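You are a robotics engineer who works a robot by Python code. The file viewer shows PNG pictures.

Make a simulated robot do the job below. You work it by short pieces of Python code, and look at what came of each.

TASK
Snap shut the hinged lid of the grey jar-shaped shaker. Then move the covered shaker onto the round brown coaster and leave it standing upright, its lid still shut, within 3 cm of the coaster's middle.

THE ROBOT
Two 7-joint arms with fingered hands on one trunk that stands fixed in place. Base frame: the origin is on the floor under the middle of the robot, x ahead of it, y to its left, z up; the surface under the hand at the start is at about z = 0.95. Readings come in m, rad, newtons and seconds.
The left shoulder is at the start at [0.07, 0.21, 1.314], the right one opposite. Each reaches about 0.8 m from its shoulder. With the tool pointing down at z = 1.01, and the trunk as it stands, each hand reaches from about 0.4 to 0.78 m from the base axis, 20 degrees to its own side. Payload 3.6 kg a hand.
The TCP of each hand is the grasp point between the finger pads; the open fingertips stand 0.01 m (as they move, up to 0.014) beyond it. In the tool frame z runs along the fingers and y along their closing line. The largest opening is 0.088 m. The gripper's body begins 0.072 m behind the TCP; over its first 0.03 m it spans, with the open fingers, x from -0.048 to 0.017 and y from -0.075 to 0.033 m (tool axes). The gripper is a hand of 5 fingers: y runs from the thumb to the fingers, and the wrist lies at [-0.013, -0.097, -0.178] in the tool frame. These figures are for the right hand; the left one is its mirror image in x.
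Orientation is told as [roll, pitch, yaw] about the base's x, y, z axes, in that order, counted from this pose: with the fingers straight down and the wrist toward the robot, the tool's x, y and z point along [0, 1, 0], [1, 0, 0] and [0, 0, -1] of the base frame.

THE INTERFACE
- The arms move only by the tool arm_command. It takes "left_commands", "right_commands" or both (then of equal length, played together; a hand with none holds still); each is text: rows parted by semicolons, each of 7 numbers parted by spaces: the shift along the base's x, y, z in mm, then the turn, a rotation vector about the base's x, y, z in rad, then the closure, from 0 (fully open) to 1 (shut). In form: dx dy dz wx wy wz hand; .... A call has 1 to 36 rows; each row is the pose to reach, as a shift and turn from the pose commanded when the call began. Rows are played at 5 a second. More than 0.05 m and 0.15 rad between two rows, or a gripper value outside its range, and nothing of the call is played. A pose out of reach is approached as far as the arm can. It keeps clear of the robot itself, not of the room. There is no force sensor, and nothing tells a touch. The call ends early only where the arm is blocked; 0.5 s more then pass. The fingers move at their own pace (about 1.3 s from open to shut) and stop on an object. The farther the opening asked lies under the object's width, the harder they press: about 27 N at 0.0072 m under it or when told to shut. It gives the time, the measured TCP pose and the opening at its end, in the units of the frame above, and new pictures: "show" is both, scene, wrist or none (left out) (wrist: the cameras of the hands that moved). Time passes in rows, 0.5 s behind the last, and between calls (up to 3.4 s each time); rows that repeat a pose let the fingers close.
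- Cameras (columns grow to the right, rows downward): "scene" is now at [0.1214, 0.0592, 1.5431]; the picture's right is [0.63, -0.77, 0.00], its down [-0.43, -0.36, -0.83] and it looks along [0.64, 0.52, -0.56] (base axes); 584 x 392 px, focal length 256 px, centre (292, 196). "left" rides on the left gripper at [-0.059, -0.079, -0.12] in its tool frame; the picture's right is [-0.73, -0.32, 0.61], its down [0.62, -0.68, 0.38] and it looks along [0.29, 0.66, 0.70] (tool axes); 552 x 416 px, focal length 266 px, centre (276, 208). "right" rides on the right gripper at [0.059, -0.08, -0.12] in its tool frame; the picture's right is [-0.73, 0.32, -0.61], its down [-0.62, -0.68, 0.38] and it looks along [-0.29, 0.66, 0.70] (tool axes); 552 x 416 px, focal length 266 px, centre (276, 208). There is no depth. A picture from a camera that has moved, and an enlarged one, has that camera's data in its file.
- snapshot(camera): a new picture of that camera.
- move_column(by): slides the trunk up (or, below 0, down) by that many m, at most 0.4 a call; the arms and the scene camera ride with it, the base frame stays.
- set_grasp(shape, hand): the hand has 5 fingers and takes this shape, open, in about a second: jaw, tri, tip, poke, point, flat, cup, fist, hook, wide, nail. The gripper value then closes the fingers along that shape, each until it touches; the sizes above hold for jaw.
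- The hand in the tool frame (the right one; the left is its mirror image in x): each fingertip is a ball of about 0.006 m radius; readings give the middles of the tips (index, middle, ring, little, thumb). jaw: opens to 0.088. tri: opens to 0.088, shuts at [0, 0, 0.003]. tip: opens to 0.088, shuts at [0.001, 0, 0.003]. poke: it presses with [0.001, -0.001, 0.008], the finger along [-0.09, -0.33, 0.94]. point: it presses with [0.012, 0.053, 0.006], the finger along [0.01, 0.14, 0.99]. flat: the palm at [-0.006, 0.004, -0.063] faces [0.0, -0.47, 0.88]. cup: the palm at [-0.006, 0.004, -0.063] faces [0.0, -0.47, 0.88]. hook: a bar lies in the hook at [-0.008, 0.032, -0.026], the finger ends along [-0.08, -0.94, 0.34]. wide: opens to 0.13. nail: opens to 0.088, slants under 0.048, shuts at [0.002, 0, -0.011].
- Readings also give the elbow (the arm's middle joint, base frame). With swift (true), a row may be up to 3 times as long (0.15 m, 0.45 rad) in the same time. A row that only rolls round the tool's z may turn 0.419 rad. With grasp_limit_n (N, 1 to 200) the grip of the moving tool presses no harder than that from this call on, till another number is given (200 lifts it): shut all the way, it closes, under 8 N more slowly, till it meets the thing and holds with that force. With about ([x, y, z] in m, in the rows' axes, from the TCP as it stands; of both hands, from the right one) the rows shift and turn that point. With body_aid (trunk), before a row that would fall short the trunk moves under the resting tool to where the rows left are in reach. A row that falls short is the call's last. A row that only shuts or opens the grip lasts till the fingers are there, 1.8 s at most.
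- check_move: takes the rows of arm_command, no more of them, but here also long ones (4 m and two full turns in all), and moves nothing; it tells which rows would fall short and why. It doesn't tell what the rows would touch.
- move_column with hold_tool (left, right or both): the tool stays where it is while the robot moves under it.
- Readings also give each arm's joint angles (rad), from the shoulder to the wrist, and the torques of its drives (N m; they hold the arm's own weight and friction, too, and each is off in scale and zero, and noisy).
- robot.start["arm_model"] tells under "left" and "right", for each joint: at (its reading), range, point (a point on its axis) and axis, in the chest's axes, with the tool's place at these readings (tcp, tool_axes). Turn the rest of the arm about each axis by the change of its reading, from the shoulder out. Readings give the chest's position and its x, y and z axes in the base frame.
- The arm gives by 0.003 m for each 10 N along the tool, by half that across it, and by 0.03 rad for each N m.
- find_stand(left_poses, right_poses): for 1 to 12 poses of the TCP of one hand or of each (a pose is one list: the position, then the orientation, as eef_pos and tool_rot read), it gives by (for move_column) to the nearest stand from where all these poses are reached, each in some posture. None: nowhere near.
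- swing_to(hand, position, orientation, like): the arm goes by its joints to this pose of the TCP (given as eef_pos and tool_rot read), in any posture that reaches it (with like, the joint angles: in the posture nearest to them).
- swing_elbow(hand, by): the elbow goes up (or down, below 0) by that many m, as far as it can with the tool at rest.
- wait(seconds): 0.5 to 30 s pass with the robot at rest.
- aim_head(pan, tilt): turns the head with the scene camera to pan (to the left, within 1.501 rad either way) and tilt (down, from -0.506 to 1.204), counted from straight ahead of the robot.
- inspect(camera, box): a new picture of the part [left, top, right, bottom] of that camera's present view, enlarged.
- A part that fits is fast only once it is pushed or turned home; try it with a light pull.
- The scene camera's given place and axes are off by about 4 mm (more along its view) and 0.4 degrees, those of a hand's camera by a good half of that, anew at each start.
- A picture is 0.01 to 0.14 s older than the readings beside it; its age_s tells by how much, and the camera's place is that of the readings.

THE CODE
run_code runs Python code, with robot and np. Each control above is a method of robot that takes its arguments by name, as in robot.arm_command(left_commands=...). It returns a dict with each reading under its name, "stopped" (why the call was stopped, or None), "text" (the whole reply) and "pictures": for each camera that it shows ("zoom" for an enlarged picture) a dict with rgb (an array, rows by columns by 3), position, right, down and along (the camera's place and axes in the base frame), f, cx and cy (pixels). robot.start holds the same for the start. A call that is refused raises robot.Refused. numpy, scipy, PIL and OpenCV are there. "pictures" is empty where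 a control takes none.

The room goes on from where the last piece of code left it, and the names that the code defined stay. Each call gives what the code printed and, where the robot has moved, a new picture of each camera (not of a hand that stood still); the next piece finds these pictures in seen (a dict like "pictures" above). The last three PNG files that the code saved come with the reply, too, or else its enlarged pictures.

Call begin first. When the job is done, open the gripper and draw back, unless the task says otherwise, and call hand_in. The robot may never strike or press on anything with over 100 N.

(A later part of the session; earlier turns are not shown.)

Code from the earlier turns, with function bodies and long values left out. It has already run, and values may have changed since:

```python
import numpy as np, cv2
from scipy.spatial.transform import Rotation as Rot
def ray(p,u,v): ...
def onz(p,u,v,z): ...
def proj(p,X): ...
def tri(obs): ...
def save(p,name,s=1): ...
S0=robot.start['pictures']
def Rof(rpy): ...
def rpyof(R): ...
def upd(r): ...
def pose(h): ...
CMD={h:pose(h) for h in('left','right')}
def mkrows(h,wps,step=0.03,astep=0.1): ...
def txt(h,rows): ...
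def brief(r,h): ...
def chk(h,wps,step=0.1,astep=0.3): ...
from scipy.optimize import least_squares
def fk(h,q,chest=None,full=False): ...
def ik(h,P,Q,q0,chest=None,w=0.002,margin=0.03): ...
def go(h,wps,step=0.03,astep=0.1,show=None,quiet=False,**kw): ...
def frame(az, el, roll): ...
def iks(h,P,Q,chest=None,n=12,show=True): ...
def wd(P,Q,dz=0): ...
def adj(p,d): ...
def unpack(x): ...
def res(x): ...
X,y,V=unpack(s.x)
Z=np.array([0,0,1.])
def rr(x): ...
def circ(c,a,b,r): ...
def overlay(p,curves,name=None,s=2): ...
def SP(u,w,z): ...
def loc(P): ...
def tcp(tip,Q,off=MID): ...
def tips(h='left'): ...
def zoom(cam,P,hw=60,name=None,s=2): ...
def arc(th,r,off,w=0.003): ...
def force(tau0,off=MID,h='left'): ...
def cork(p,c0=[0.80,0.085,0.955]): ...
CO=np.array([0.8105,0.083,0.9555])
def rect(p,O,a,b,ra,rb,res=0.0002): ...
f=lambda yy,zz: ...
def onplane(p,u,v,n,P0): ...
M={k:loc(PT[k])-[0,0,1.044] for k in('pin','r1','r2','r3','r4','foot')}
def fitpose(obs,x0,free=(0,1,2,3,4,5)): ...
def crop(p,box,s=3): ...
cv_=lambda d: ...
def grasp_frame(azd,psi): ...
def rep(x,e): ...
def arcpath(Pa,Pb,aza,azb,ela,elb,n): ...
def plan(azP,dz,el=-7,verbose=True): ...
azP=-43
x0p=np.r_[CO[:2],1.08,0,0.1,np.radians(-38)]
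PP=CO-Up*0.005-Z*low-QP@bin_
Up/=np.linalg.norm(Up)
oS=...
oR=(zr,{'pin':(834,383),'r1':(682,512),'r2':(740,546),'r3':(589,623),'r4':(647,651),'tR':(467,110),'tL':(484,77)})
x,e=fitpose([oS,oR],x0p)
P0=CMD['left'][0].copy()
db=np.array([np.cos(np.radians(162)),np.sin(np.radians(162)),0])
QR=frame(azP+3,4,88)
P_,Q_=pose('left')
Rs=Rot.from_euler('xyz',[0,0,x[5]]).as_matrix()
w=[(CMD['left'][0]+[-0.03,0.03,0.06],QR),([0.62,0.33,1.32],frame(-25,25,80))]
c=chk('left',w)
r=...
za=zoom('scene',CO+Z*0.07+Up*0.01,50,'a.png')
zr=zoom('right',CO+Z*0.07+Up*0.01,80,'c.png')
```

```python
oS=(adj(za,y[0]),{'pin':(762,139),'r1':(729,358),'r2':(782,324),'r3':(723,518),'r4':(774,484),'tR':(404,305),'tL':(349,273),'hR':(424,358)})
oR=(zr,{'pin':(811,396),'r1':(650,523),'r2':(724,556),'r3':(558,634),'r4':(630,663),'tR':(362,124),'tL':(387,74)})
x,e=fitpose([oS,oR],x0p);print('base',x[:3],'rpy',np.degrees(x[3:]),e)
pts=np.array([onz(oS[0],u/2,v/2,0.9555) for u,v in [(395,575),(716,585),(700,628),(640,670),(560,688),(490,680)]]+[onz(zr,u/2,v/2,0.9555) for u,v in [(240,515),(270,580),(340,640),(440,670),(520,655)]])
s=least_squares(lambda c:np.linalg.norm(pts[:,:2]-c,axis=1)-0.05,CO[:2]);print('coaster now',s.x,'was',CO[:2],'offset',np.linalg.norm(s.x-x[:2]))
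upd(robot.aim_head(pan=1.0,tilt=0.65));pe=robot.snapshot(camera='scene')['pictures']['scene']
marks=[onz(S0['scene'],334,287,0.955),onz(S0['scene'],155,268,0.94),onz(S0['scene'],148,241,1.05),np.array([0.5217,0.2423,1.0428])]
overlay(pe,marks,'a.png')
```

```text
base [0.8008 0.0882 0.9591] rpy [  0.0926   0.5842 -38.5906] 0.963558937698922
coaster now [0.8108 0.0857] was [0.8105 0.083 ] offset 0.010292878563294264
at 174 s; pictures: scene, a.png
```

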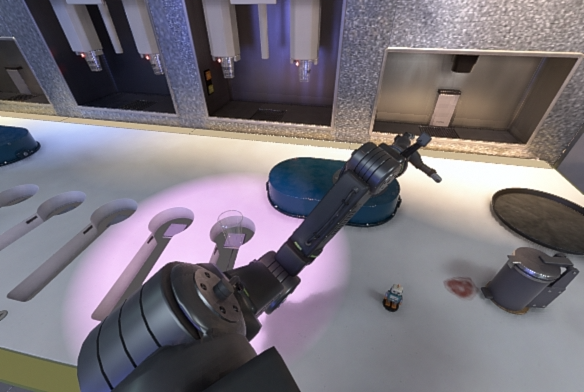

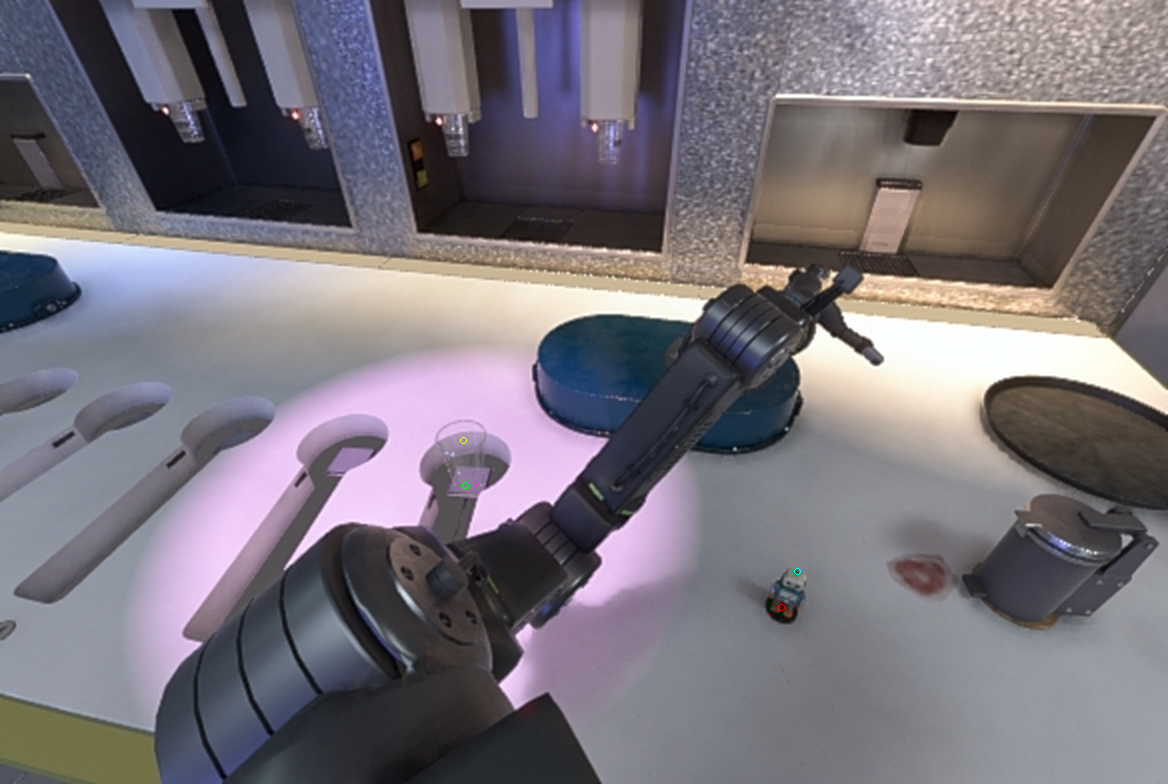

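Request:
hand_in()

```text
Handed in.
```

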